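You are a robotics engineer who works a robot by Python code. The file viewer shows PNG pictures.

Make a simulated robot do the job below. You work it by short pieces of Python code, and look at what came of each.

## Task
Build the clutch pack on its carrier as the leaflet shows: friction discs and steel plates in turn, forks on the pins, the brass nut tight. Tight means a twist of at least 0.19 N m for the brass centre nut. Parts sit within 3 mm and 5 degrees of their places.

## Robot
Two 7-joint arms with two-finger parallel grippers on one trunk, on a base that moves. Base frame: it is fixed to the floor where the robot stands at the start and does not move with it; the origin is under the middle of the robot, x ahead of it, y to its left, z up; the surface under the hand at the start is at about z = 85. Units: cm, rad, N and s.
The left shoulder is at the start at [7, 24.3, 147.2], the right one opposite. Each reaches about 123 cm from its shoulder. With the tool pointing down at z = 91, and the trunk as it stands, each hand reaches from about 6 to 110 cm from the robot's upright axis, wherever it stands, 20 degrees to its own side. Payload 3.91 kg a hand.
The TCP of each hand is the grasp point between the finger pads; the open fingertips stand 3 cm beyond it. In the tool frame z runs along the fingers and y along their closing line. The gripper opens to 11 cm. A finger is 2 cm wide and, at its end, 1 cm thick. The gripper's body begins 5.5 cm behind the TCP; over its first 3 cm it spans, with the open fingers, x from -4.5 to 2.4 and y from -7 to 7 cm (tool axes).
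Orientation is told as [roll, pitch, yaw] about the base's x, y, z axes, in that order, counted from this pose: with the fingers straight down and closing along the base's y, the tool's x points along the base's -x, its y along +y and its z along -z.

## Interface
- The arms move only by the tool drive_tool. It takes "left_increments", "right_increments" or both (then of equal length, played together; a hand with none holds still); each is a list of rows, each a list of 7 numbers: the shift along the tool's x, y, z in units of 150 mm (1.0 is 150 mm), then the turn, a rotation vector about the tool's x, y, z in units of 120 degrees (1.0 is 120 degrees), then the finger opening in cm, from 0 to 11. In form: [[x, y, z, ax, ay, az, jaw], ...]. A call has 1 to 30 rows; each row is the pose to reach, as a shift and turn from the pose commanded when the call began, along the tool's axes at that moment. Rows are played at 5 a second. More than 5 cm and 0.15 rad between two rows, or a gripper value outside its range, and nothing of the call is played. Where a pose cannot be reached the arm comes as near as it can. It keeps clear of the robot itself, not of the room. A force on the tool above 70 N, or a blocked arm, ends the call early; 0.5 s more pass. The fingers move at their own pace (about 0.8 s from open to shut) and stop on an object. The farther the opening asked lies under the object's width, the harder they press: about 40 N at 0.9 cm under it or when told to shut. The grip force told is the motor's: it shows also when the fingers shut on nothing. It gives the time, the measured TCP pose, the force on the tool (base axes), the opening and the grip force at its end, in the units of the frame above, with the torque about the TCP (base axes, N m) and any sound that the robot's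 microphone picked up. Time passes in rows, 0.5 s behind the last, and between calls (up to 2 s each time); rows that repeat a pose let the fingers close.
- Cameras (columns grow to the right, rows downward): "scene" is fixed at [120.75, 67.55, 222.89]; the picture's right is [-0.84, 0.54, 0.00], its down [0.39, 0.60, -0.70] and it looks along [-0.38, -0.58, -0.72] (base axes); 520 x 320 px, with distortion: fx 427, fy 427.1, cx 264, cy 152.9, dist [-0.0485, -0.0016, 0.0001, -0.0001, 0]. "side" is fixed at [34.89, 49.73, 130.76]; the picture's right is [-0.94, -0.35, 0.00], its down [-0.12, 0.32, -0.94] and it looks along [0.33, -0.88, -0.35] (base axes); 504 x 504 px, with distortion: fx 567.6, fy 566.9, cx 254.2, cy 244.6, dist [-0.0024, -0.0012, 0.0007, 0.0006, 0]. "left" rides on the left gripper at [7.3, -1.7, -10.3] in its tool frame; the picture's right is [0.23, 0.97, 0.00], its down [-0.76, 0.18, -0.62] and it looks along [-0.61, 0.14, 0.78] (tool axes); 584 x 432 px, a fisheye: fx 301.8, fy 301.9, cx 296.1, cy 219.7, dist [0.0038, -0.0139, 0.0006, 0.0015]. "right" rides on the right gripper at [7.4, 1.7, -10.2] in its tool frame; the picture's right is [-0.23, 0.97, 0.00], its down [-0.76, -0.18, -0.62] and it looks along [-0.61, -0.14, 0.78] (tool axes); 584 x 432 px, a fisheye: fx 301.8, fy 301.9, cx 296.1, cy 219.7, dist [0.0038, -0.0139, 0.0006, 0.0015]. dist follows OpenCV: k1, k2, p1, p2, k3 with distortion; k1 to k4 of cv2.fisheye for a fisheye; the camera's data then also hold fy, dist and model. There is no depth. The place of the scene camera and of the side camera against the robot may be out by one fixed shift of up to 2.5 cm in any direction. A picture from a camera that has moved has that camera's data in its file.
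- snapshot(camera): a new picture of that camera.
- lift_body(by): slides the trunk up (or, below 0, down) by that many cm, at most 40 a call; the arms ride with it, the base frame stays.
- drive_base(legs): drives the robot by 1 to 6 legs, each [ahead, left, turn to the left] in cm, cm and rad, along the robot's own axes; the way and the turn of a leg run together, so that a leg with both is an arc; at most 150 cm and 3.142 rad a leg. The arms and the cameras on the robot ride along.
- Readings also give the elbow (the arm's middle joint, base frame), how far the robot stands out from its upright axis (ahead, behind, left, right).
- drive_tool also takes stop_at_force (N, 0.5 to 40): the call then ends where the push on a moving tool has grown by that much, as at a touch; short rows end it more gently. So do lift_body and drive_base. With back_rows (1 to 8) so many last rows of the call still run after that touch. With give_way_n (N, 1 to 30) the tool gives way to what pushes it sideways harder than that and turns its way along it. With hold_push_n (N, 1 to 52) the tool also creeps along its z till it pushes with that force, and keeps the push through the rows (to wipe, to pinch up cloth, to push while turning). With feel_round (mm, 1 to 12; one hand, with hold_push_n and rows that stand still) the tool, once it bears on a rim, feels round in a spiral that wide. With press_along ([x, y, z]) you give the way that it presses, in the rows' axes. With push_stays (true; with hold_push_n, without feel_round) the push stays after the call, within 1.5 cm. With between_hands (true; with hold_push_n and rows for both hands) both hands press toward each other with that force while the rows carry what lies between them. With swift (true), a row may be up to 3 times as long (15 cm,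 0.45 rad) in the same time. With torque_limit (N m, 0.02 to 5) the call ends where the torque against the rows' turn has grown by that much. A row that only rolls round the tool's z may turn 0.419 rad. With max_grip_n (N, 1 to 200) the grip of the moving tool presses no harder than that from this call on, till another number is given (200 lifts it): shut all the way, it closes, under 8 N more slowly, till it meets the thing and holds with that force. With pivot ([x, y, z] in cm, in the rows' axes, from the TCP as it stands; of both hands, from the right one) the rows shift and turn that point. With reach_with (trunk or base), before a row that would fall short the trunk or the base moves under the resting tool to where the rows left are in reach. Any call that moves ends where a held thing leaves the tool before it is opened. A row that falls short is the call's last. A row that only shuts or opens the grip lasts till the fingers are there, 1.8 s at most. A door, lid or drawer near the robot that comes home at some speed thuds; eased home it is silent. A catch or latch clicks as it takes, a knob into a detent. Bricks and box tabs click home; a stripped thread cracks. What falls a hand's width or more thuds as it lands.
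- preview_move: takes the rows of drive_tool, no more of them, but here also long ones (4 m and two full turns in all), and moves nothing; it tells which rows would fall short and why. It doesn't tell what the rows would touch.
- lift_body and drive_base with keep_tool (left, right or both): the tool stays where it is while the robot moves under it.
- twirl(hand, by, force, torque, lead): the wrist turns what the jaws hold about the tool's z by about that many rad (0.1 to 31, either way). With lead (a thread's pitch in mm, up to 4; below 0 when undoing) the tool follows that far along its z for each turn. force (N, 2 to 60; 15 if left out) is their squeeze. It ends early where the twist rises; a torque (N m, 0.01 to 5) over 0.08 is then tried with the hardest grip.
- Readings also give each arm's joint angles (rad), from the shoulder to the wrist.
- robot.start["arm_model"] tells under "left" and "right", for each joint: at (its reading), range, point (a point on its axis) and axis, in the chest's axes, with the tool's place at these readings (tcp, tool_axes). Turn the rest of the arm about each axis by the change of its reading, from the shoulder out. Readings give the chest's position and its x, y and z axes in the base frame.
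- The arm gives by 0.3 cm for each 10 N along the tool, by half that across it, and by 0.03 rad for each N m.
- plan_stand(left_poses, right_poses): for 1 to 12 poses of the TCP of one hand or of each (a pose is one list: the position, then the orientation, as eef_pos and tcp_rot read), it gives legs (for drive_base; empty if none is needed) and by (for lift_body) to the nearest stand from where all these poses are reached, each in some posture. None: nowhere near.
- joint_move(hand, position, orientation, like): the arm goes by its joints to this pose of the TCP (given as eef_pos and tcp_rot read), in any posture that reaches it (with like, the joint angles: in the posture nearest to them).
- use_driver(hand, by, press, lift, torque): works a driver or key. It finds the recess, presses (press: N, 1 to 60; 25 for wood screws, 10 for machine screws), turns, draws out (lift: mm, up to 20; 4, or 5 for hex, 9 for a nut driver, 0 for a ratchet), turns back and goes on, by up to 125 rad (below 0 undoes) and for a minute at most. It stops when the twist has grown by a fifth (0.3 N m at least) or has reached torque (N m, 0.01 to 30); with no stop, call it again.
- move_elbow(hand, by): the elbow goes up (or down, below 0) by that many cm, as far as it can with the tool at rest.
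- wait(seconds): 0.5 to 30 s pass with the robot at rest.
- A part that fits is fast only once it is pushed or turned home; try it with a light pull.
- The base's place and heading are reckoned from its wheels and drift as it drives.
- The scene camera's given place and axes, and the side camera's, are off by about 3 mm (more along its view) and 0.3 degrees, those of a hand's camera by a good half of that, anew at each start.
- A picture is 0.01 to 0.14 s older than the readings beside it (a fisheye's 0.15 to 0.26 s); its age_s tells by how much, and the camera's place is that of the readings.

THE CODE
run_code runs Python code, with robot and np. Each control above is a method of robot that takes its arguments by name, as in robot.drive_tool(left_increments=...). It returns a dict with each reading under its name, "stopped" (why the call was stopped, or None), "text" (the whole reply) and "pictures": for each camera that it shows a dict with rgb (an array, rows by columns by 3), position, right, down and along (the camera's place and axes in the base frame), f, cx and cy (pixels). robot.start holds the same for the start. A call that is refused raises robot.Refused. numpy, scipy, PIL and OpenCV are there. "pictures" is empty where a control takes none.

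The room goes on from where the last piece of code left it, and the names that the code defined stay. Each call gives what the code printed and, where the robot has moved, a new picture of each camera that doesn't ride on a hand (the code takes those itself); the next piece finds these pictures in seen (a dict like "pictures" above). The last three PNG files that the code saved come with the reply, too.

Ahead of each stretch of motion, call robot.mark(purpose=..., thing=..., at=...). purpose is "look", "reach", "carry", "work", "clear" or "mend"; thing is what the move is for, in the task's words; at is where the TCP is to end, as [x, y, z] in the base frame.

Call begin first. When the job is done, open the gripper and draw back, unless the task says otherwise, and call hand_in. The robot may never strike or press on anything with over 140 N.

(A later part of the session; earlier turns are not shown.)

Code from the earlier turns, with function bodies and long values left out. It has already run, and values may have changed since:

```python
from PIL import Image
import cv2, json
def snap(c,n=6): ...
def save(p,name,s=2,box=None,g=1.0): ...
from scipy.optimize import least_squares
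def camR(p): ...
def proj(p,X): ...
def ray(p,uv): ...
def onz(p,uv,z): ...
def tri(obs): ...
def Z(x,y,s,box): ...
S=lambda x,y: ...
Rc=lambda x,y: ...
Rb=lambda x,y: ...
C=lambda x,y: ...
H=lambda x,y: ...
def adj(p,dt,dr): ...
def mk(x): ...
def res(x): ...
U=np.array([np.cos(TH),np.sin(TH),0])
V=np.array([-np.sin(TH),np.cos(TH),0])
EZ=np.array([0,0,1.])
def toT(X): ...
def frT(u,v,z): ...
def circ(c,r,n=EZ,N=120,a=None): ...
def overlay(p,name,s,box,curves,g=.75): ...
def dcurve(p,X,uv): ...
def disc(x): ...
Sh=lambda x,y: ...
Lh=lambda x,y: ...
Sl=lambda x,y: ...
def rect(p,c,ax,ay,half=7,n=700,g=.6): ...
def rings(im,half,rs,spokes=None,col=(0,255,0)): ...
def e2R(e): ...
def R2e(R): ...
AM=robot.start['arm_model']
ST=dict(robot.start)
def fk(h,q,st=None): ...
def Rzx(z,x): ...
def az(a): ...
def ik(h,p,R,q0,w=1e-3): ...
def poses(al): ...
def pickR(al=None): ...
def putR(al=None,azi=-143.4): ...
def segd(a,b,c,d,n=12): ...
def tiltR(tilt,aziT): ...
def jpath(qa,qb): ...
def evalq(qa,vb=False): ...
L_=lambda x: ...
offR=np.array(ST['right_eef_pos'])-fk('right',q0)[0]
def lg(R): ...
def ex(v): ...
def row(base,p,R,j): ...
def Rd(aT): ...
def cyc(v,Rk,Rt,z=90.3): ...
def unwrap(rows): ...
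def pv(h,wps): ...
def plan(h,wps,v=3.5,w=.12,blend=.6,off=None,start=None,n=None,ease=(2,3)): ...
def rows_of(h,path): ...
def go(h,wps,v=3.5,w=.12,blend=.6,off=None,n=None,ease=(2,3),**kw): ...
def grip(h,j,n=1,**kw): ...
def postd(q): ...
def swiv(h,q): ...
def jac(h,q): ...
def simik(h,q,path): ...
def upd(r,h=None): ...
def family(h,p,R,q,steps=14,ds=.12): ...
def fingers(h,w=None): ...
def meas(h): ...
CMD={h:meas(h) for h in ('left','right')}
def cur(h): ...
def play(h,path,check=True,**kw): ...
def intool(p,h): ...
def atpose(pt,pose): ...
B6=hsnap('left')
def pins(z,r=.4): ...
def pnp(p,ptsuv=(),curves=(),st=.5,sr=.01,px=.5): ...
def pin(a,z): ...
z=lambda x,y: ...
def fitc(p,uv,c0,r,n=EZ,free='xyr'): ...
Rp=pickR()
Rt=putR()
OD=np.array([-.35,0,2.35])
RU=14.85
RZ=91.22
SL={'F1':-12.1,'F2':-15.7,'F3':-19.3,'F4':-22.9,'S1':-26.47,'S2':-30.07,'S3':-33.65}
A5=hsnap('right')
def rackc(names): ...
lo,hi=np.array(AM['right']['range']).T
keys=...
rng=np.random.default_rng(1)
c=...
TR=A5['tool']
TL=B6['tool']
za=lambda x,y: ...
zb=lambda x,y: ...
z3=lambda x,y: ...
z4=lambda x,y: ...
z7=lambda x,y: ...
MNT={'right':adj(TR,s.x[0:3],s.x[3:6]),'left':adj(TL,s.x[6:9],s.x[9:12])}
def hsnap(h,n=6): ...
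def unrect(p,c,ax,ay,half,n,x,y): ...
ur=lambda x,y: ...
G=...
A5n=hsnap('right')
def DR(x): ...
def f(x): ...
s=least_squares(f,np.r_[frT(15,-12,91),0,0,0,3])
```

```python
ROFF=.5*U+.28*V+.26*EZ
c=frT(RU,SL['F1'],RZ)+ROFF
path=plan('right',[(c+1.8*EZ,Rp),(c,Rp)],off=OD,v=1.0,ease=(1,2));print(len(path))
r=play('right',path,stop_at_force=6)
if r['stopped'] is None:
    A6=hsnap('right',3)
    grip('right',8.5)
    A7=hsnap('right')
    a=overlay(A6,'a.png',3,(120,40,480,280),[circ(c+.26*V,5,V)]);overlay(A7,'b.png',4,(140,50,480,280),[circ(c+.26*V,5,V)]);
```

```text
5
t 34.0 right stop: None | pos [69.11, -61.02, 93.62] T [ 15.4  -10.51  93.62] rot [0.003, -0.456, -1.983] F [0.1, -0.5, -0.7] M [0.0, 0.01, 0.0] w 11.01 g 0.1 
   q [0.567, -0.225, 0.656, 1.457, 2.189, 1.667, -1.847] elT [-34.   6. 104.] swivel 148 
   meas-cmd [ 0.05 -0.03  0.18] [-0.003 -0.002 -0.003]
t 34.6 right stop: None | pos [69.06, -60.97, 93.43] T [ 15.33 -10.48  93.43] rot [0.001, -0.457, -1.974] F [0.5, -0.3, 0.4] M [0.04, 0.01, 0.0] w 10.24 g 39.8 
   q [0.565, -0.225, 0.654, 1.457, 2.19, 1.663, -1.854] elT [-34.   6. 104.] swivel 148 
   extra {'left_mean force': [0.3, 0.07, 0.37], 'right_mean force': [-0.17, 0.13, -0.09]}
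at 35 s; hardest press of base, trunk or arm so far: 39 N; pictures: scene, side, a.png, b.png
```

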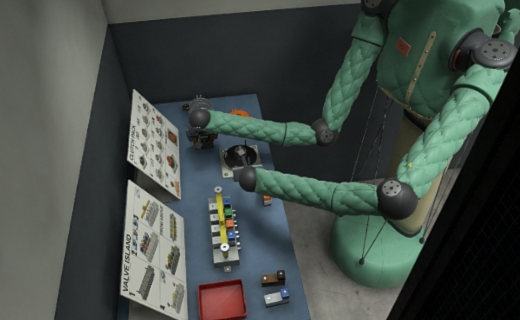

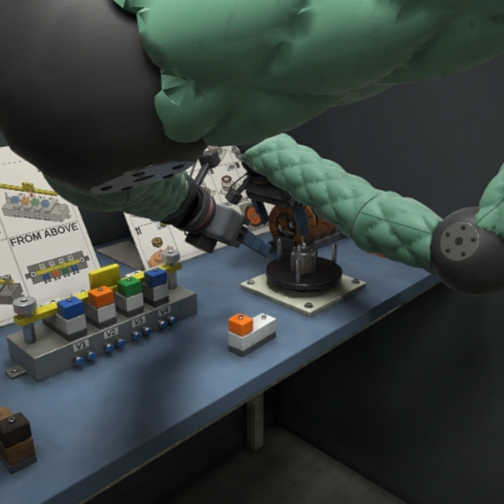

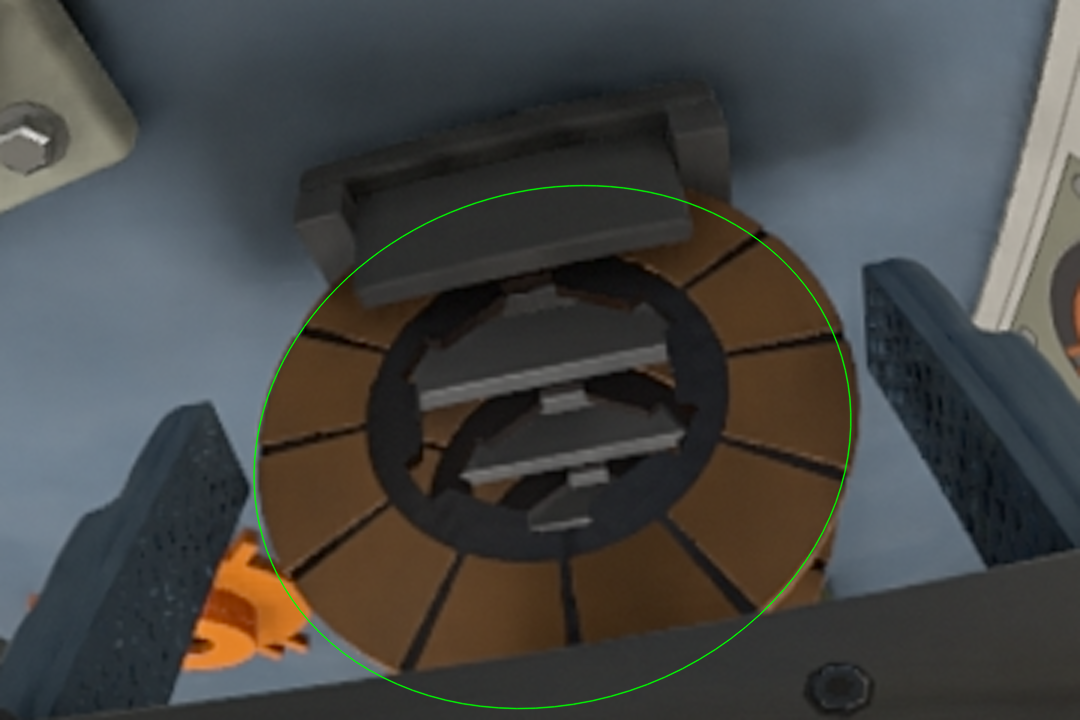

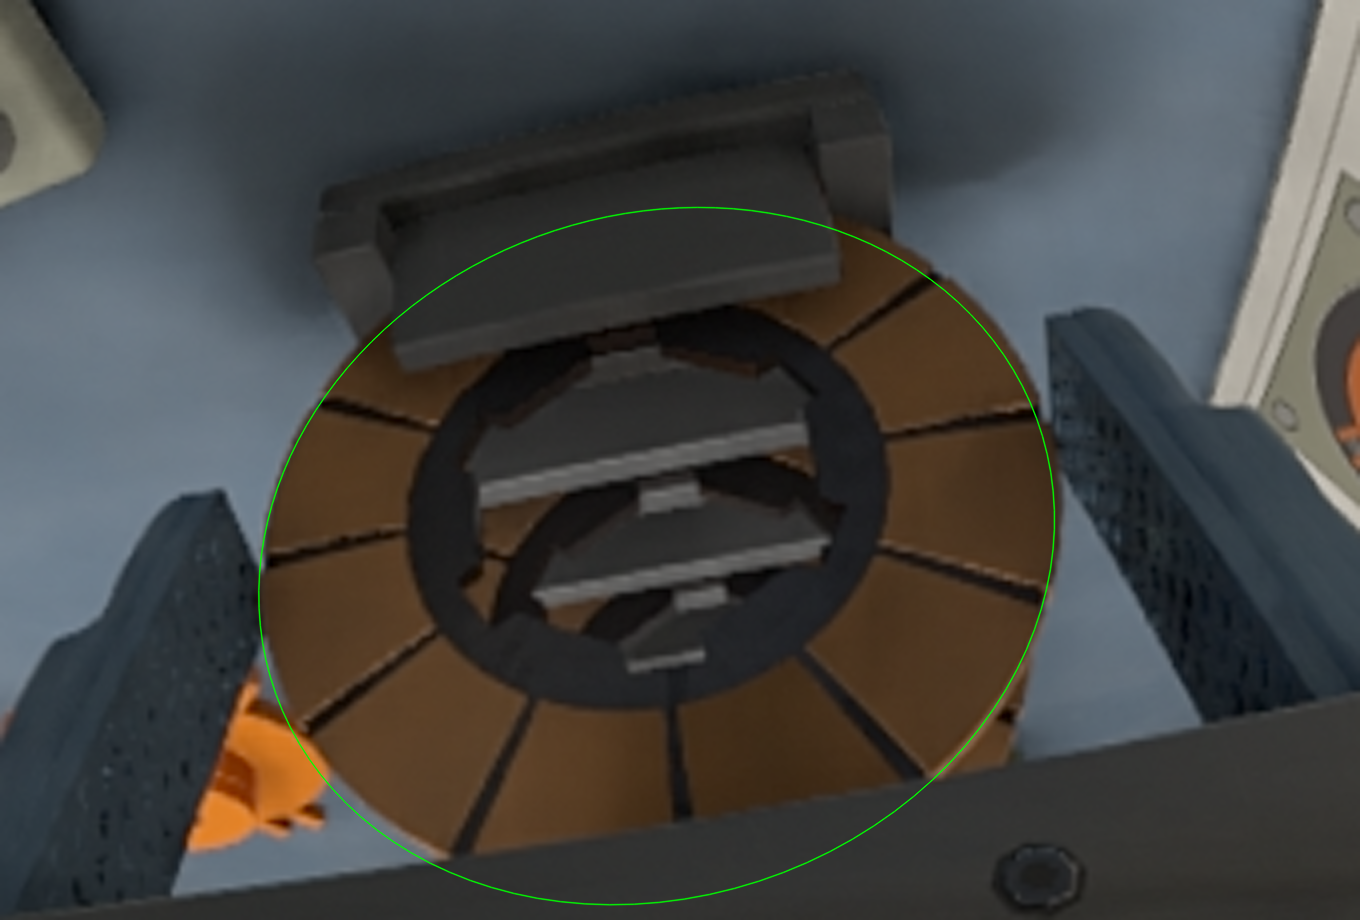

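```python
from scipy.spatial import cKDTree
def boxpts(lo_,hi_,st=1.):
    g=[np.linspace(a,b,max(2,int(np.ceil((b-a)/st))+1)) for a,b in zip(lo_,hi_)];X=np.stack(np.meshgrid(*g,indexing='ij'),-1).reshape(-1,3)
    return X[((X<=np.array(lo_)+1e-9)|(X>=np.array(hi_)-1e-9)).any(1)]
def handpts(w,sg=1,st=1.):
    return np.vstack([boxpts([-1,w/2,-5],[1,w/2+1.4,3],st),boxpts([-1,-w/2-1.4,-5],[1,-w/2,3],st),boxpts([-2.6,-6.5,-11],[2.5,6.5,-5.5],st),boxpts([-4.5,-3,-10],[-2.5,3,-5.5],st),boxpts([6.5,sg*1.7-1.6,-12.8],[9.7,sg*1.7+1.6,-9.4],st),boxpts([-3.6,-3.6,-23],[3.6,3.6,-11],st)])
DT=Rp.T@np.c_[-U,EZ,V]   # disc axes in the tool (x, top, normal)
def discpts(steel=False):
    X=np.vstack([circ([0,0,z],r,EZ,40) for r in (3,4,5.1) for z in (-.25,.25)])
    if steel: X=np.vstack([X]+[boxpts([5,-1.05,-.2],[6.8,1.05,.2],.5)@ex([0,0,np.radians(a)]).T for a in (90,210,330)])
    return X
INRACK=['F2','F3','F4','S1','S2','S3']
def obst():
    o={}
    rk=[discpts(k[0]=='S')@np.c_[-U,EZ,V].T+frT(RU,SL[k],RZ)+ROFF for k in INRACK]
    o['rack']=np.vstack(rk+[np.array([frT(*x) for x in boxpts([RU-4,-35,85],[RU+4,-10.5,87.3])])+ROFF,np.array([frT(*x) for x in boxpts([RU-3,-35,85],[RU+3,-11,88.7])])+ROFF])
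    o['carrier']=np.vstack([np.linspace(pin(a,89),pin(a,93.7),8) for a in (0,120,240)]+[np.linspace(frT(0,0,89),frT(0,0,95.7),12),circ(frT(0,0,93),2.5,N=16),circ(frT(0,0,89),7.1,N=40)])
    p,R=cur('left');pt=fk('left',ST['left_joint angles'])[2];o['left']=np.vstack([handpts(6.2,-1)@R.T+p])
    o['leaf']=np.array([frT(26.4+15.2*t,v,85.8+25.9*t) for t in np.linspace(0,1,25) for v in np.arange(-25.5,17,1.5)])
    o['wall']=np.array([frT(u,-48.3,z) for u in np.arange(-20,45,1.5) for z in np.arange(85,140,1.5)])
    return {k:cKDTree(v) for k,v in o.items()}
def clear(poses_,w=10.3,held=None):
    X=handpts(w)
    if held is not None: X=np.vstack([X,discpts(held)@DT.T+OD])
    O=obst();return {k:np.array([t.query(X@x[1].T+x[0])[0].min() for x in poses_]).round(1) for k,t in O.items()}
qn=np.array(ST['right_joint angles']);offR=cur('right')[0]-fk('right',qn)[0];print(offR)
for S_,E_ in [((12,-11.8,102),(-1,-4,101)),((10,-11.8,101),(0,-2,100)),((12,-11.8,103),(-3,-8,102))]:
  Rs=ex(-V*np.radians(15))@Rp
  qs,e1=ik('right',frT(*S_)-Rs@OD-offR,Rs,qn)
  for g in ([-.1,.09,.35,2.01,1.,-1.23,2.22],[.05,-.15,.6,2.01,.85,-1.55,2.]):
    qe,e2=ik('right',frT(*E_)-Rt@OD-offR,Rt,np.array(g));print(S_,E_,qs.round(2),qe.round(2),round(e1+e2,3))
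    ps=[fk('right',qs+(qe-qs)*t) for t in np.linspace(0,1,15)];ps=[(x[0]+offR,x[1]) for x in ps]
    print('  ',jpath(qs,qe),{k:v.min() for k,v in clear(ps,held=False).items()})
print(np.array([toT(x[0]) for x in ps]).round(0))
```

```text
[ 1.046 -0.169 -1.032]
(12, -11.8, 102) (-1, -4, 101) [ 0.52 -0.33  0.62  1.78  2.19  1.6  -1.91] [-0.12  0.15  0.4   2.06  1.06 -1.27  2.27] 0.0
   el [-58. -25.  94.] vm -26.8 cl 39.8 leaf 16.9 dev 20.5 zmin 103.4 L 61 {'rack': np.float64(2.6), 'carrier': np.float64(5.1), 'left': np.float64(13.2), 'leaf': np.float64(15.2), 'wall': np.float64(20.5)}
(12, -11.8, 102) (-1, -4, 101) [ 0.52 -0.33  0.62  1.78  2.19  1.6  -1.91] [ 0.06 -0.16  0.65  2.06  0.89 -1.59  2.05] 0.0
   el [-56.  -7.  94.] vm -25.0 cl 39.8 leaf 16.9 dev 19.4 zmin 103.4 L 58 {'rack': np.float64(2.7), 'carrier': np.float64(5.1), 'left': np.float64(13.2), 'leaf': np.float64(15.2), 'wall': np.float64(21.5)}
(10, -11.8, 101) (0, -2, 100) [ 0.47 -0.33  0.59  1.81  2.21  1.61 -1.9 ] [-0.09  0.12  0.37  2.04  1.03 -1.26  2.26] 0.0
   el [-57. -23.  94.] vm -25.4 cl 39.6 leaf 18.2 dev 20.3 zmin 102.4 L 60 {'rack': np.float64(2.3), 'carrier': np.float64(4.2), 'left': np.float64(11.2), 'leaf': np.float64(16.3), 'wall': np.float64(21.9)}
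(10, -11.8, 101) (0, -2, 100) [ 0.47 -0.33  0.59  1.81  2.21  1.61 -1.9 ] [ 0.06 -0.16  0.61  2.04  0.88 -1.54  2.05] 0.0
   el [-56.  -7.  94.] vm -24.1 cl 39.6 leaf 18.2 dev 19.4 zmin 102.4 L 58 {'rack': np.float64(2.2), 'carrier': np.float64(4.2), 'left': np.float64(11.2), 'leaf': np.float64(16.3), 'wall': np.float64(23.2)}
(12, -11.8, 103) (-3, -8, 102) [ 0.53 -0.33  0.62  1.79  2.18  1.61 -1.92] [-0.18  0.2   0.45  2.1   1.14 -1.27  2.27] 0.0
   el [-60. -29.  95.] vm -28.7 cl 39.7 leaf 17.4 dev 21.2 zmin 104.4 L 60 {'rack': np.float64(3.3), 'carrier': np.float64(7.0), 'left': np.float64(16.4), 'leaf': np.float64(15.7), 'wall': np.float64(17.5)}
(12, -11.8, 103) (-3, -8, 102) [ 0.53 -0.33  0.62  1.79  2.18  1.61 -1.92] [-0.   -0.1   0.67  2.1   0.99 -1.59  2.09] 0.0
   el [-58. -11.  93.] vm -26.8 cl 39.7 leaf 17.4 dev 20.2 zmin 104.4 L 58 {'rack': np.float64(3.5), 'carrier': np.float64(7.0), 'left': np.float64(16.4), 'leaf': np.float64(15.7), 'wall': np.float64(17.5)}
[[ 11. -10. 105.]
 [ 13. -15. 106.]
 [ 14. -19. 109.]
 [ 14. -22. 112.]
 [ 15. -24. 115.]
 [ 15. -24. 118.]
 [ 14. -23. 120.]
 [ 14. -21. 122.]
 [ 13. -18. 122.]
 [ 12. -15. 121.]
 [ 10. -12. 119.]
 [  7. -10. 116.]
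 [  4.  -9. 112.]
 [  1.  -9. 107.]
 [ -4. -10. 103.]]
at 35 s; hardest press of base, trunk or arm so far: 39 N; pictures: none, as the robot has not moved
```

```python
Rs=ex(-V*np.radians(40))@Rp
c=cur('right')[0]+cur('right')[1]@OD
path=plan('right',[(c+4*EZ,Rp),(frT(10,-11.8,102),Rs)],off=OD,v=2,ease=(3,2));print(len(path),clear(path,held=False))
Qs=simik('right',qn,path);qs=Qs[-1];print(qs)
qe,e2=ik('right',frT(0,-2,100)-Rt@OD-offR,Rt,np.array([-.03,.0,.45,2.01,.95,-1.35,2.15]));print(qe,jpath(qs,qe))
robot.mark(purpose='carry',thing='first friction disc onto the hub',at=L_(frT(0,0,89.9)-Rt@OD))
r=play('right',path)
A8=hsnap('right');overlay(A8,'a.png',4,(140,50,480,280),[circ(cur('right')[0]+cur('right')[1]@(OD+.26*DT[:,2]),5,cur('right')[1]@DT[:,2])])
qs=np.array(ST['right_joint angles']);print(jpath(qs,qe))
ps=[fk('right',qs+(qe-qs)*t) for t in np.linspace(0,1,15)];ps=[(x[0]+offR,x[1]) for x in ps];print({k:v.min() for k,v in clear(ps,held=False).items()})
```

```text
11 {'rack': array([0.2, 0.1, 0.3, 1.7, 2.8, 3.1, 3.1, 3.1, 3.1, 3.4, 3.5]), 'carrier': array([7.1, 7.4, 8. , 8.5, 8.6, 8.6, 8.7, 8.8, 9. , 8.9, 8.9]), 'left': array([15.2, 15.4, 15.7, 15.7, 15.2, 14.6, 14.3, 14.2, 14.2, 14.2, 14.3]), 'leaf': array([ 6.4,  6.9,  7.6,  8.8, 10.3, 11.9, 13.5, 14.8, 16. , 16.8, 17.3]), 'wall': array([35.6, 35.6, 35.6, 35.6, 35.6, 35.6, 35.6, 35.6, 35.6, 35.6, 35.6])}
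[ 0.324 -0.377  0.544  1.948  2.333  1.229 -1.702]
[-0.04   0.005  0.463  2.035  0.975 -1.377  2.177] el [-57. -17.  93.] vm -20.9 cl 39.4 leaf 20.9 dev 17.5 zmin 102.4 L 51
t 37.2 right stop: None | pos [62.88, -58.3, 103.62] T [  8.6  -10.49 103.62] rot [0.749, -0.344, -2.278] F [0.3, -1.0, -1.1] M [0.02, -0.01, 0.02] w 10.23 g 40.1 
   q [0.208, -0.143, 0.318, 1.951, 2.456, 1.41, -1.491] elT [-49.  -4.  95.] swivel 167 
   meas-cmd [-0.14 -0.03  0.12] [0.    0.003 0.004]
el [-58. -17.  93.] vm -19.5 cl 39.0 leaf 21.1 dev 17.6 zmin 102.3 L 50
{'rack': np.float64(3.5), 'carrier': np.float64(4.1), 'left': np.float64(11.2), 'leaf': np.float64(17.4), 'wall': np.float64(23.5)}
at 37 s; hardest press of base, trunk or arm so far: 39 N; pictures: scene, side, a.png
```

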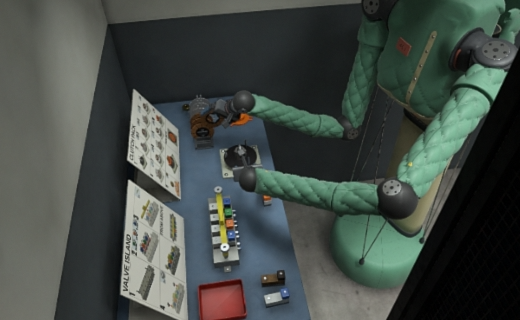

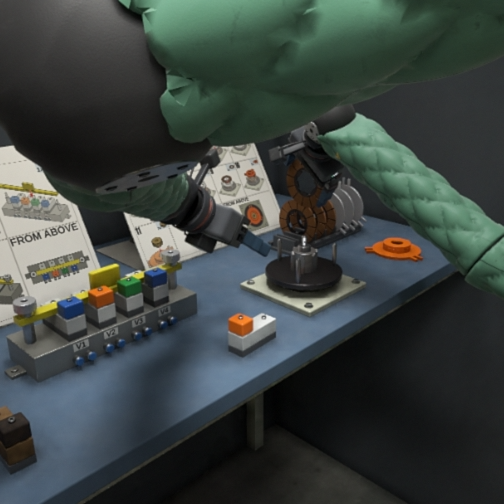

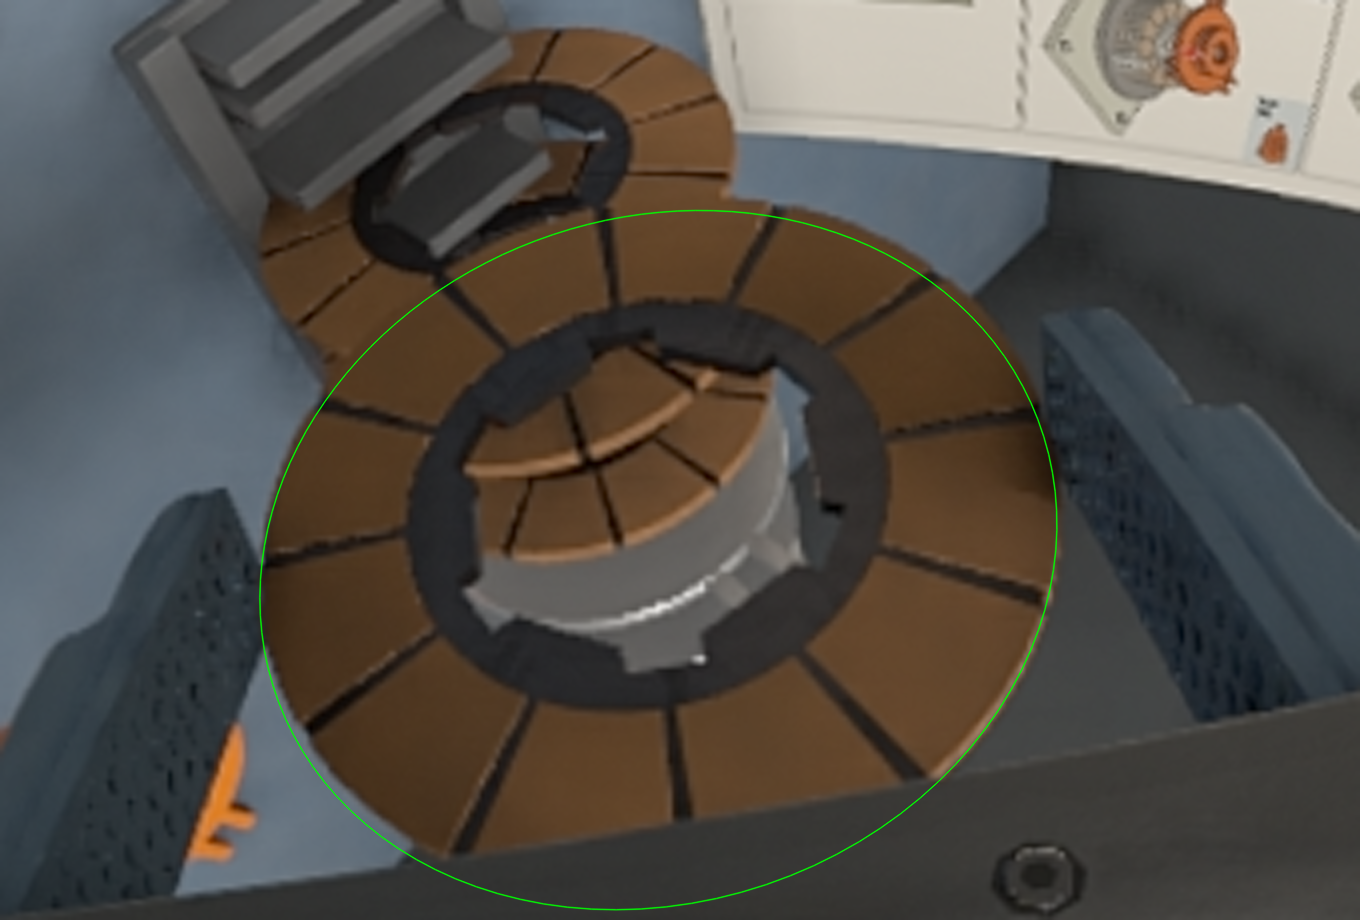

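```python
pe=frT(0,-1,99.5)-Rt@OD
try:
    r=upd(robot.joint_move(hand='right',position=L_(pe),orientation=L_(R2e(Rt)),like=L_(qe)),'right')
    pm,Rm=meas('right');CMD['right']=((pm+pe)/2,Rt@ex(.5*lg(Rt.T@Rm))) if r['stopped'] is None else (pm,Rm);print(pm-pe,lg(Rm@Rt.T))
    A9=hsnap('right')
    carr=[circ(frT(0,0,89.0),7.1),circ(frT(0,0,92.9),2.1),circ(frT(0,0,94.),1.1),circ(frT(0,0,95.6),.5)]+pins(89)+pins(93)+[frT(a,b,86.6)[None] for a in (7,-7) for b in (7,-7)]
    overlay(A9,'a.png',3,(80,20,520,330),carr)
except robot.Refused as e: print('refused',e)
```

```text
refused it found no way there; nothing moved
at 37 s; hardest press of base, trunk or arm so far: 39 N; pictures: scene, side
```

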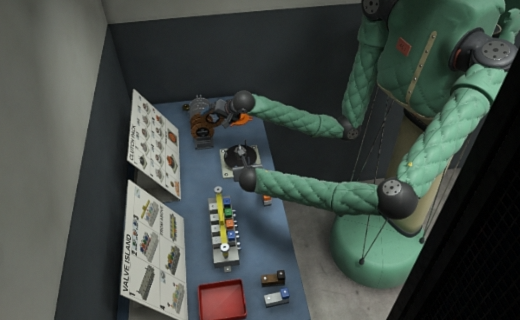

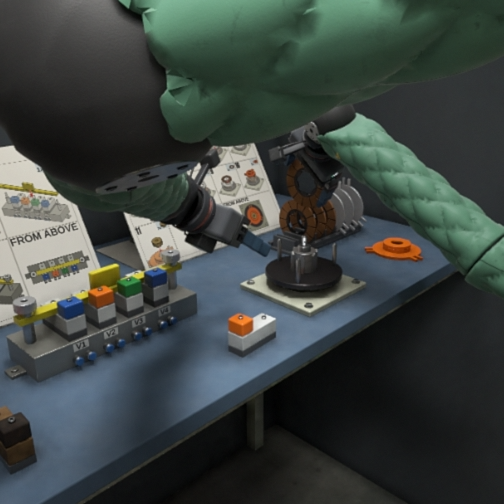

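```python
offR=cur('right')[0]-fk('right',qs)[0];dR=cur('right')[1]@fk('right',qs)[1].T
def jrows(qa_,qb_,pe,Re,n):
    out=[];pf,Rf,_=fk('right',qb_);o1=pe-pf;d0=lg(dR);d1=lg(Re@Rf.T)
    i=np.arange(n);s=np.cumsum(np.minimum(1,np.minimum((i+1)/3,(n-i)/3)));s=s/s[-1]
    for t in s:
        p,R,_=fk('right',qa_+(qb_-qa_)*t);out.append((p+offR*(1-t)+o1*t,ex(d0*(1-t)+d1*t)@R,8.5))
    return out
Rs2=ex(-V*np.radians(30))@Rp
tail=[(x-R@OD,R) for x,R in [(frT(0,0,89.9),Rt),(frT(0,0,98),Rt),(frT(6,-20,101),Rs2),(frT(RU,-26,96),Rp),(frT(RU,-26,RZ),Rp)]]
for g in ([-.04,.0,.46,2.03,.97,-1.37,2.17],[-.12,.15,.36,2.03,1.06,-1.2,2.27],[.06,-.16,.61,2.04,.88,-1.54,2.05]):
    qe,_=ik('right',pe-offR,Rt,np.array(g));path=jrows(qs,qe,pe,Rt,24)
    print(qe.round(2),max(np.linalg.norm(lg(a[1].T@b[1])) for a,b in zip(path,path[1:])),sum(np.linalg.norm(lg(a[1].T@b[1])) for a,b in zip(path,path[1:])));pv('right',path+tail)
print('direct');pv('right',plan('right',[(pe,Rt)])+tail);
```

```text
[-0.04 -0.    0.45  2.03  0.96 -1.36  2.17] 0.20255033946364076 3.760377124358274
every row is in reach
[-0.1   0.15  0.34  2.03  1.03 -1.21  2.27] 0.1963792661996352 3.750468308575678
every row is in reach
[ 0.05 -0.17  0.59  2.03  0.87 -1.52  2.05] 0.21066603898698263 3.7736651435379422
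every row is in reach
direct
right hand would fall short: row 6, 7, 8, 9, 10, 11, 12, 13, 14, 15, 16, 17, 18, 19 (row 6: the arm would meet the robot's body; short by 1.2 cm and 0.157 rad; another posture of the arm reaches the last pose; with reach_with the robot looks for a place from which the rows are in reach)
at 37 s; hardest press of base, trunk or arm so far: 39 N; pictures: scene, side
```

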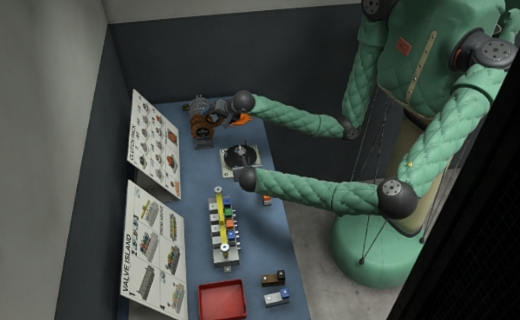

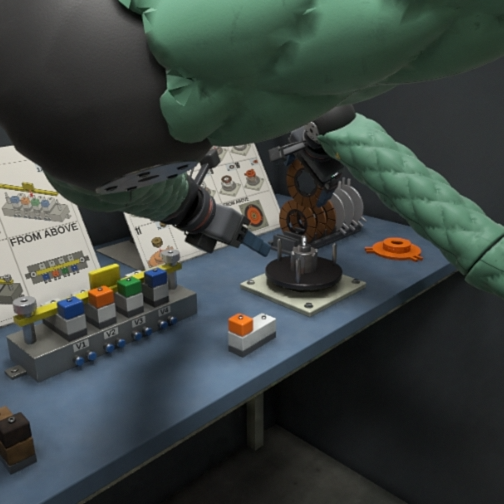

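```python
qe,_=ik('right',pe-offR,Rt,np.array([-.01,-.05,.5,2.03,.94,-1.42,2.13]))
dense=[cur('right')+(8.5,)]+jrows(qs,qe,pe,Rt,400)
sa=np.r_[0,np.cumsum([np.linalg.norm(lg(a[1].T@b[1])) for a,b in zip(dense,dense[1:])])]
n=30;i=np.arange(n);s=np.cumsum(np.minimum(1,np.minimum((i+1)/3,(n-i)/3)));s=s/s[-1]*sa[-1]
path=[dense[min(np.searchsorted(sa,x),400)] for x in s]
r=play('right',path[:19])
if r['stopped'] is None and toT(r['right_elbow'])[1]>-26 and r['right_joint angles'][5]<0:
    r=play('right',path[19:])
    A9=hsnap('right')
    carr=[circ(frT(0,0,89.0),7.1),circ(frT(0,0,92.9),2.1),circ(frT(0,0,94.),1.1),circ(frT(0,0,95.6),.5)]+pins(89)+pins(93)+[frT(a,b,86.6)[None] for a in (7,-7) for b in (7,-7)]
    overlay(A9,'a.png',3,(80,20,520,330),carr)
```

```text
t 42.8 right stop: None | pos [65.42, -53.29, 118.05] T [  8.94  -4.88 118.05] rot [2.055, 0.641, -1.22] F [0.0, -1.0, -1.5] M [0.04, 0.04, -0.06] w 10.23 g 39.9 
   q [-0.072, 0.428, 0.059, 2.002, 1.491, 0.091, 1.21] elT [-50. -36.  98.] swivel -150 
   meas-cmd [-0.01 -0.06 -0.05] [-0.002 -0.002  0.   ]
at 43 s; hardest press of base, trunk or arm so far: 39 N; pictures: scene, side
```

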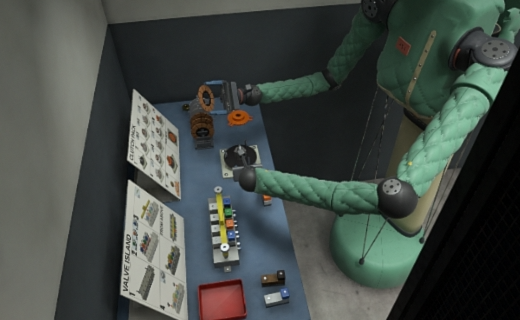

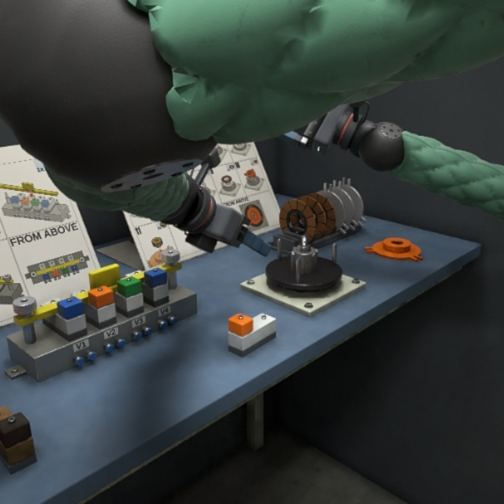

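```python
def fkJ(h,q):
    m=AM[h];R=np.eye(3);t=np.zeros(3);pts=[];ax=[]
    for i in range(7):
        p=np.array(m['point'][i]);a=np.array(m['axis'][i]);pts.append(R@p+t);ax.append(R@a)
        Ri=cv2.Rodrigues(a*(q[i]-m['at'][i]))[0];t=R@(p-Ri@p)+t;R=R@Ri
    Cx=np.array(ST['chest axes']).T;tcp=R@m['tcp']+t;ax=np.array(ax)
    return Cx@tcp+ST['chest position'],Cx@R@np.array(m['tool_axes']).T,np.vstack([Cx@np.cross(ax,tcp-np.array(pts)).T/100,Cx@ax.T])
def sim2(h,q,start,path,zone=.45,k=1.,kc=0.,sub=2,frac=False):
    q=np.array(q,float);p,R,_=fkJ(h,q);o=start[0]-p;dR_=start[1]@R.T;lo,hi=np.array(AM[h]['range']).T;out=[];prev=start
    zn=zone*(hi-lo)/5.13 if frac else zone
    for x in path:
        for s_ in range(1,sub+1):
            t=s_/sub;pt=prev[0]*(1-t)+x[0]*t-o;Rg=dR_.T@prev[1]@ex(t*lg(prev[1].T@x[1]))
            for it in range(3):
                p,R,J=fkJ(h,q);e=np.r_[(pt-p)/100,lg(Rg@R.T)];Ji=J.T@np.linalg.inv(J@J.T+1e-5*np.eye(6))
                g=k*(np.maximum(0,lo+zn-q)-np.maximum(0,q-hi+zn))+kc*((lo+hi)/2-q)/(hi-lo)**2
                q=np.clip(q+Ji@e+(np.eye(7)-Ji@J)@g*.1,lo,hi)
        out.append(q.copy());prev=x
    return out
for zone,k,kc in ((.45,0,0),(.45,1,0),(.45,5,0),(.35,5,0),(.45,1,.5)):
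    print(zone,k,kc,sim2('right',qs,dense[0],path[:19],zone,k,kc)[-1].round(2))
print(ST['right_joint angles'])
st_=(c-Rp@OD,Rp);pl_=plan('right',[(c+4*EZ,Rp),(frT(10,-11.8,102),Rs)],off=OD,v=2,ease=(3,2),start=st_)
for zone,k,kc in ((.45,0,0),(.45,1,0),(.45,5,0),(.35,5,0),(.45,1,.5)):
    print(zone,k,kc,sim2('right',qn,st_,pl_,zone,k,kc)[-1].round(2))
print(qs)
```

```text
0.45 0 0 [-0.06  0.33  0.13  2.    2.25 -0.02  0.4 ]
0.45 1 0 [-0.07  0.44  0.05  2.    1.49  0.1   1.23]
0.45 5 0 [-0.07  0.45  0.05  2.    1.5   0.11  1.22]
0.35 5 0 [-0.07  0.43  0.06  2.    1.48  0.09  1.23]
0.45 1 0.5 [-0.07  0.46  0.04  2.    1.51  0.12  1.21]
[-0.072, 0.428, 0.059, 2.002, 1.491, 0.091, 1.21]
0.45 0 0 [ 0.32 -0.38  0.54  1.95  2.34  1.22 -1.7 ]
0.45 1 0 [ 0.2  -0.12  0.3   1.95  2.46  1.42 -1.47]
0.45 5 0 [ 0.18 -0.02  0.22  1.95  2.52  1.49 -1.39]
0.35 5 0 [ 0.18 -0.06  0.25  1.95  2.5   1.46 -1.42]
0.45 1 0.5 [ 0.2  -0.11  0.29  1.95  2.47  1.43 -1.46]
[ 0.208 -0.143  0.318  1.951  2.456  1.41  -1.491]
at 43 s; hardest press of base, trunk or arm so far: 39 N; pictures: none, as the robot has not moved
```

```python
qnow=np.array(ST['right_joint angles']);path19=path[:19];rest=path[19:]
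s=least_squares(lambda x:np.r_[sim2('right',qs,dense[0],path19,*x)[-1]-qnow,sim2('right',qn,st_,pl_,*x)[-1]-qs],[.42,1],diff_step=1e-2,max_nfev=12);print(s.x,s.fun.round(2));ZK=tuple(s.x)
def pred(path,q=None,start=None,vb=True):
    Qs=sim2('right',ST['right_joint angles'] if q is None else q,start or cur('right'),path,*ZK)
    el=np.array([toT(fk('right',x)[2][3]) for x in Qs]);mg=np.array([np.minimum(x-lo,hi-x).min() for x in Qs])
    if vb: print('  elbow v',el[:,1].round(0),'margin %.2f'%mg.min(),'q2min %.2f'%min(x[1] for x in Qs),'end',Qs[-1].round(2))
    return Qs,el,mg
Qs,_,_=pred(rest)
pdir=plan('right',[(frT(0,-1,100),Rt)],off=OD);Qs2,_,_=pred(pdir)
def outpath(k,lean,start):
    c=frT(RU,SL[k],RZ)+ROFF;Rl=ex(-V*np.radians(lean))@Rp
    return plan('right',[(c+3.5*EZ,Rp),(frT(6,SL[k],101),Rl),(frT(.5,-2.5,99.5),Rl@ex(.85*lg(Rl.T@Rt))),(frT(0,0,96.5),Rt)],off=OD,start=start)
def backpath(k,lean,start):
    c=frT(RU,SL[k],RZ)+ROFF;Rl=ex(-V*np.radians(lean))@Rp
    return plan('right',[(frT(-1,-1.7,96),Rt),(frT(9,SL[k],101),Rl),(c+7*EZ,Rp),(c+3*EZ,Rp)],off=OD,start=start)
for lean in (0,20):
    q=Qs2[-1];st_=pdir[-1]
    for k in ('S1','F2','S2','F3','S3','F4'):
        print(lean,k);a=backpath(k,lean,st_[:2]);q=pred(a,q,st_)[0][-1];b=outpath(k,lean,a[-1][:2]);q=pred(b,q,a[-1])[0][-1];st_=b[-1]
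```

```text
[0.448 0.874] [-0.    0.01 -0.   -0.   -0.01  0.01  0.02 -0.    0.   -0.   -0.   -0.   -0.   -0.  ]
  elbow v [-25. -26. -27. -28. -29. -30. -31. -32. -33. -33. -33.] margin 0.48 q2min 0.18 end [-0.16  0.32  0.22  2.03  1.09 -1.04  2.37]
  elbow v [-19. -18. -16. -16. -16. -16. -17. -18. -19. -20. -20. -21. -21. -22.] margin 0.39 q2min -0.01 end [-0.08  0.09  0.37  2.04  1.01 -1.27  2.24]
0 S1
  elbow v [-22. -22. -24. -26. -29. -31. -33. -36. -38. -41. -43. -45. -47. -48. -49. -50. -49. -48. -47. -47. -47.] margin 0.06 q2min 0.09 end [ 0.48  0.94 -0.6   1.53  0.67 -1.81  2.25]
  elbow v [-48. -49. -52. -53. -55. -55. -56. -56. -56. -57. -57. -57. -56. -56. -54. -52. -51. -49. -48. -48.] margin 0.16 q2min 0.67 end [-0.19  0.67 -0.07  1.99  1.16 -0.64  2.56]
0 F2
  elbow v [-48. -50. -50. -51. -51. -51. -51. -51. -50. -49. -49. -48. -47. -47. -46. -45. -43. -43. -42. -42.] margin 0.07 q2min 0.68 end [ 0.72  0.89 -0.94  1.51  0.79 -1.8   2.44]
  elbow v [-43. -44. -46. -48. -49. -50. -51. -53. -54. -55. -56. -56. -57. -58. -58. -58. -57. -55. -54. -54.] margin 0.03 q2min 0.88 end [-0.14  0.88 -0.26  1.99  1.13 -0.43  2.74]
0 S2
  elbow v [-54. -55. -56. -57. -57. -58. -58. -58. -58. -57. -57. -56. -56. -56. -55. -54. -52. -51. -50. -50.] margin 0.21 q2min 0.87 end [ 0.56  1.05 -0.78  1.52  0.79 -1.71  2.3 ]
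  elbow v [-51. -52. -54. -56. -57. -57. -58. -58. -59. -59. -59. -59. -59. -59. -58. -57. -56. -55. -53. -53.] margin 0.09 q2min 0.84 end [-0.16  0.84 -0.22  1.99  1.15 -0.47  2.7 ]
0 F3
  elbow v [-53. -54. -54. -54. -55. -54. -54. -54. -53. -52. -51. -51. -50. -49. -49. -48. -46. -45. -45. -45.] margin 0.11 q2min 0.84 end [ 0.7   0.94 -0.92  1.52  0.8  -1.78  2.41]
  elbow v [-45. -47. -49. -50. -51. -52. -53. -54. -55. -56. -57. -57. -58. -58. -58. -58. -57. -56. -55. -54.] margin 0.02 q2min 0.88 end [-0.14  0.88 -0.26  1.99  1.13 -0.42  2.75]
0 S3
  elbow v [-54. -55. -56. -57. -58. -58. -59. -59. -59. -59. -58. -58. -58. -57. -57. -55. -54. -53. -52. -52.] margin 0.25 q2min 0.88 end [ 0.5   1.08 -0.72  1.51  0.79 -1.68  2.26]
  elbow v [-53. -54. -56. -58. -59. -59. -59. -59. -60. -60. -60. -60. -60. -59. -58. -57. -55. -54. -53. -52.] margin 0.12 q2min 0.82 end [-0.16  0.82 -0.19  1.99  1.15 -0.49  2.68]
0 F4
  elbow v [-52. -53. -54. -55. -55. -55. -55. -55. -54. -54. -53. -53. -52. -52. -51. -50. -48. -47. -47. -47.] margin 0.14 q2min 0.82 end [ 0.65  0.98 -0.87  1.53  0.8  -1.76  2.37]
  elbow v [-47. -49. -51. -52. -53. -54. -55. -56. -56. -57. -57. -58. -58. -58. -58. -58. -57. -55. -54. -53.] margin 0.05 q2min 0.87 end [-0.14  0.87 -0.25  1.99  1.14 -0.44  2.73]
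20 S1
  elbow v [-22. -22. -24. -26. -28. -30. -32. -34. -37. -39. -41. -43. -45. -46. -47. -47. -46. -44. -43. -43. -44.] margin 0.06 q2min 0.09 end [ 0.38  0.81 -0.36  1.53  0.48 -1.89  2.11]
  elbow v [-45. -47. -50. -53. -54. -54. -54. -53. -52. -51. -49. -48. -46. -44. -42. -40. -39. -38. -38.] margin 0.12 q2min 0.41 end [-0.18  0.41  0.12  1.99  1.12 -0.89  2.39]
20 F2
  elbow v [-38. -39. -41. -42. -43. -44. -44. -45. -45. -45. -45. -46. -46. -46. -46. -45. -43. -41. -40. -40. -40.] margin 0.05 q2min 0.42 end [ 0.59  0.81 -0.7   1.51  0.63 -1.89  2.33]
  elbow v [-42. -44. -47. -49. -50. -51. -52. -52. -53. -53. -52. -51. -50. -49. -47. -45. -44. -44. -43.] margin 0.13 q2min 0.54 end [-0.19  0.54  0.03  1.99  1.15 -0.76  2.47]
20 S2
  elbow v [-44. -45. -47. -49. -50. -51. -52. -53. -54. -54. -55. -55. -55. -56. -56. -54. -52. -50. -49. -49. -49.] margin 0.18 q2min 0.55 end [ 0.44  0.97 -0.57  1.52  0.68 -1.78  2.22]
  elbow v [-50. -52. -55. -58. -59. -59. -59. -59. -58. -57. -56. -54. -52. -50. -48. -46. -45. -44. -44.] margin 0.23 q2min 0.55 end [-0.19  0.55  0.02  1.99  1.15 -0.75  2.48]
20 F3
  elbow v [-44. -45. -47. -47. -48. -49. -49. -49. -49. -49. -49. -49. -49. -49. -49. -48. -46. -44. -43. -43. -43.] margin 0.09 q2min 0.56 end [ 0.57  0.86 -0.69  1.52  0.66 -1.86  2.32]
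  elbow v [-44. -46. -49. -52. -53. -53. -54. -54. -54. -54. -54. -53. -51. -50. -48. -46. -45. -44. -44.] margin 0.16 q2min 0.56 end [-0.19  0.56  0.01  1.99  1.15 -0.74  2.49]
20 S3
  elbow v [-45. -46. -48. -50. -51. -52. -54. -54. -55. -56. -57. -57. -58. -58. -58. -56. -54. -52. -51. -51. -51.] margin 0.22 q2min 0.58 end [ 0.4   1.   -0.52  1.51  0.68 -1.75  2.18]
  elbow v [-52. -54. -57. -60. -61. -61. -60. -60. -59. -58. -57. -55. -53. -50. -48. -46. -45. -44. -43.] margin 0.25 q2min 0.55 end [-0.19  0.55  0.02  1.99  1.15 -0.75  2.48]
20 F4
  elbow v [-44. -45. -47. -48. -49. -49. -50. -50. -51. -51. -51. -51. -51. -51. -51. -50. -48. -46. -45. -45. -45.] margin 0.12 q2min 0.56 end [ 0.53  0.9  -0.65  1.53  0.67 -1.83  2.29]
  elbow v [-46. -48. -51. -54. -55. -55. -56. -56. -56. -55. -55. -53. -52. -50. -48. -46. -45. -44. -44.] margin 0.18 q2min 0.56 end [-0.19  0.56  0.01  1.99  1.15 -0.74  2.48]
at 43 s; hardest press of base, trunk or arm so far: 39 N; pictures: none, as the robot has not moved
```

```python
def Rlean(l): return ex(-V*np.radians(l))@Rp
def slerp(A,B,t): return A@ex(t*lg(A.T@B))
def outpath(k,lean,start,zh=96.5,end=None):
    c=frT(RU,SL[k],RZ)+ROFF;Rl=Rlean(lean);e=frT(0,0,zh) if end is None else end
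    return plan('right',[(c+3.5*EZ,Rp),(frT(7.5,SL[k]+.28,101.5),Rl),(frT(.5,-2.5,99.5),slerp(Rl,Rt,.85)),(e,Rt)],off=OD,start=start)
def backpath(k,lean,start):
    c=frT(RU,SL[k],RZ)+ROFF;Rl=Rlean(lean)
    return plan('right',[(frT(-1,-1.7,96),Rt),(frT(9,SL[k],100.5),Rl),(c+6*EZ,Rlean(8)),(c+3*EZ,Rp)],off=OD,start=start)
for lean in (35,45,55):
    q=Qs2[-1];st_=pdir[-1]
    for k in ('S1','F2','S3'):
        print(lean,k);a=backpath(k,lean,st_[:2]);q=pred(a,q,st_)[0][-1];b=outpath(k,lean,a[-1][:2]);q=pred(b,q,a[-1])[0][-1];st_=b[-1]
```

```text
35 S1
  elbow v [-22. -22. -23. -25. -27. -29. -31. -33. -34. -36. -38. -39. -41. -42. -43. -43. -42. -41. -40. -39. -39. -39.] margin 0.05 q2min 0.09 end [ 0.32  0.66 -0.15  1.53  0.25 -1.95  1.95]
  elbow v [-39. -41. -43. -45. -46. -48. -47. -46. -45. -43. -42. -40. -39. -37. -35. -33. -31. -30. -28. -28. -27.] margin 0.07 q2min 0.19 end [-0.14  0.19  0.27  1.99  1.05 -1.1   2.26]
35 F2
  elbow v [-28. -29. -30. -31. -33. -34. -35. -36. -36. -37. -38. -39. -39. -40. -40. -39. -38. -36. -35. -34. -34. -34.] margin 0.00 q2min 0.20 end [ 0.43  0.6  -0.32  1.51  0.28 -2.01  2.08]
  elbow v [-35. -36. -39. -41. -42. -44. -44. -44. -44. -44. -43. -42. -41. -41. -40. -39. -38. -36. -35. -35. -34.] margin 0.01 q2min 0.34 end [-0.17  0.34  0.17  1.99  1.1  -0.96  2.34]
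35 S3
  elbow v [-35. -36. -38. -40. -42. -44. -45. -47. -48. -50. -51. -52. -53. -54. -55. -54. -53. -51. -50. -49. -48. -48.] margin 0.19 q2min 0.35 end [ 0.31  0.89 -0.32  1.51  0.53 -1.82  2.07]
  elbow v [-49. -51. -53. -55. -57. -59. -59. -58. -57. -55. -54. -52. -50. -48. -46. -44. -42. -40. -39. -39. -38.] margin 0.20 q2min 0.43 end [-0.18  0.43  0.11  1.99  1.12 -0.88  2.4 ]
45 S1
  elbow v [-22. -22. -23. -25. -26. -28. -29. -31. -32. -33. -35. -36. -37. -39. -40. -40. -40. -39. -38. -37. -36. -36. -35. -35.] margin 0.04 q2min 0.09 end [ 0.31  0.57 -0.05  1.53  0.13 -1.97  1.85]
  elbow v [-36. -37. -38. -39. -41. -42. -42. -42. -41. -40. -38. -37. -35. -34. -32. -31. -29. -27. -26. -24. -23. -23. -22.] margin 0.05 q2min 0.10 end [-0.11  0.1   0.34  1.99  1.02 -1.2   2.2 ]
45 F2
  elbow v [-23. -24. -25. -26. -27. -28. -29. -30. -31. -31. -32. -33. -34. -35. -35. -34. -32. -31. -30. -28. -27. -27. -26.] margin 0.00 q2min 0.10 end [ 0.39  0.42 -0.09  1.51 -0.01 -2.01  1.86]
  elbow v [-27. -27. -29. -30. -30. -31. -32. -32. -32. -31. -30. -29. -28. -27. -26. -25. -24. -23. -22. -20. -19. -19. -19.] margin 0.01 q2min 0.03 end [-0.07  0.03  0.39  1.97  1.01 -1.25  2.12]
45 S3
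  elbow v [-19. -20. -22. -24. -26. -28. -30. -31. -33. -35. -36. -38. -39. -40. -41. -42. -41. -41. -40. -39. -39. -39. -39.] margin 0.11 q2min 0.04 end [ 0.26  0.62  0.03  1.51  0.15 -1.9   1.78]
  elbow v [-39. -40. -41. -42. -43. -44. -44. -44. -43. -41. -39. -38. -36. -34. -32. -30. -28. -26. -24. -23. -22. -21. -21.] margin 0.12 q2min 0.07 end [-0.09  0.07  0.36  1.97  1.03 -1.21  2.15]
55 S1
  elbow v [-22. -22. -23. -24. -25. -27. -28. -29. -30. -31. -31. -32. -33. -34. -35. -36. -36. -36. -35. -35. -34. -33. -32. -31. -31. -31.] margin 0.03 q2min 0.09 end [ 0.31  0.47  0.07  1.53 -0.03 -1.98  1.73]
  elbow v [-31. -31. -32. -33. -33. -34. -34. -35. -35. -34. -33. -32. -31. -29. -28. -27. -26. -24. -23. -22. -20. -19. -18. -18. -18.] margin 0.04 q2min 0.02 end [-0.08  0.02  0.4   1.99  0.98 -1.27  2.15]
55 F2
  elbow v [-19. -20. -21. -21. -22. -23. -23. -24. -24. -25. -25. -26. -26. -27. -28. -28. -27. -26. -25. -23. -22. -21. -20. -19. -18.] margin 0.01 q2min 0.03 end [ 0.39  0.24  0.12  1.51 -0.3  -2.    1.65]
  elbow v [-18. -17. -17. -17. -17. -17. -18. -19. -19. -19. -18. -17. -16. -16. -15. -15. -15. -14. -14. -14. -14. -14. -14. -14. -14.] margin 0.02 q2min -0.05 end [-0.05 -0.04  0.45  1.99  0.95 -1.33  2.1 ]
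55 S3
  elbow v [-16. -17. -19. -21. -23. -24. -26. -27. -28. -29. -31. -32. -33. -34. -35. -36. -36. -36. -36. -36. -35. -35. -34. -34. -34.] margin 0.08 q2min -0.02 end [ 0.27  0.51  0.16  1.51 -0.02 -1.93  1.65]
  elbow v [-34. -34. -35. -35. -35. -35. -35. -35. -35. -34. -33. -32. -30. -29. -27. -26. -24. -22. -20. -19. -17. -16. -16. -16. -16.] margin 0.09 q2min -0.02 end [-0.06 -0.02  0.43  1.99  0.97 -1.31  2.12]
at 43 s; hardest press of base, trunk or arm so far: 39 N; pictures: none, as the robot has not moved
```

```python
import time
offR=cur('right')[0]-fk('right',qnow)[0]
done=False
for E_ in ((0,-1,100),(0,-3,104)):
    pe=frT(*E_)-Rt@OD
    qe,_=ik('right',pe-offR,Rt,np.array([-.01,-.05,.5,2.03,.94,-1.42,2.13]));print(qe,jpath(qnow,qe))
    try:
        r=upd(robot.joint_move(hand='right',position=L_(pe),orientation=L_(R2e(Rt)),like=L_(qe)),'right');done=True;break
    except robot.Refused as e: print('refused',e)
carr=[circ(frT(0,0,89.0),7.1),circ(frT(0,0,92.9),2.1),circ(frT(0,0,94.),1.1),circ(frT(0,0,95.6),.5)]+pins(89)+pins(93)+[frT(a,b,86.6)[None] for a in (7,-7) for b in (7,-7)]
if done:
    pm,Rm=meas('right');CMD['right']=((pm+pe)/2,Rt@ex(.5*lg(Rt.T@Rm))) if r['stopped'] is None else (pm,Rm);print(pm-pe,lg(Rm@Rt.T))
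    A9=hsnap('right');overlay(A9,'a.png',3,(80,20,520,330),carr)
```

```text
[-0.015 -0.053  0.484  2.038  0.93  -1.416  2.149] el [-58. -13.  93.] vm -12.8 cl 38.0 leaf 26.3 dev 2.7 zmin 102.2 L 21
refused it found no way there; nothing moved
[ 0.009 -0.026  0.514  2.09   0.948 -1.483  2.207] el [-56. -14.  93.] vm -13.4 cl 37.9 leaf 28.2 dev 2.7 zmin 106.2 L 18
refused it found no way there; nothing moved
at 43 s; hardest press of base, trunk or arm so far: 39 N; pictures: scene, side
```

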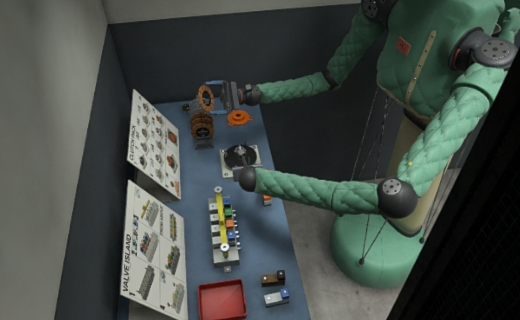

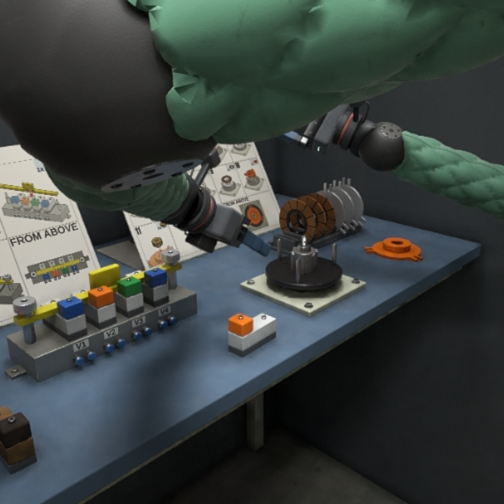

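```python
print(ST['right_elbow'])
robot.mark(purpose='mend',thing='right elbow away from the wall',at=L_(cur('right')[0]))
r=upd(robot.move_elbow(hand='right',by=-4.5),'right');print(ST['right_elbow'])
```

```text
[-1.37, -58.71, 97.99]
t 43.6 right stop: None | pos [65.52, -53.33, 118.17] T [  9.05  -4.88 118.17] rot [2.055, 0.641, -1.222] F [0.3, -0.3, -1.0] M [-0.02, 0.01, -0.04] w 10.23 g 40.1 
   q [-0.066, 0.377, 0.096, 2.004, 1.344, 0.035, 1.323] elT [-51. -34.  97.] swivel -153 
   extra {'right hand out of reach, approached as far as the arm can': 'row 1'}
[-0.93, -56.28, 96.9]
at 44 s; hardest press of base, trunk or arm so far: 39 N; pictures: scene, side
```

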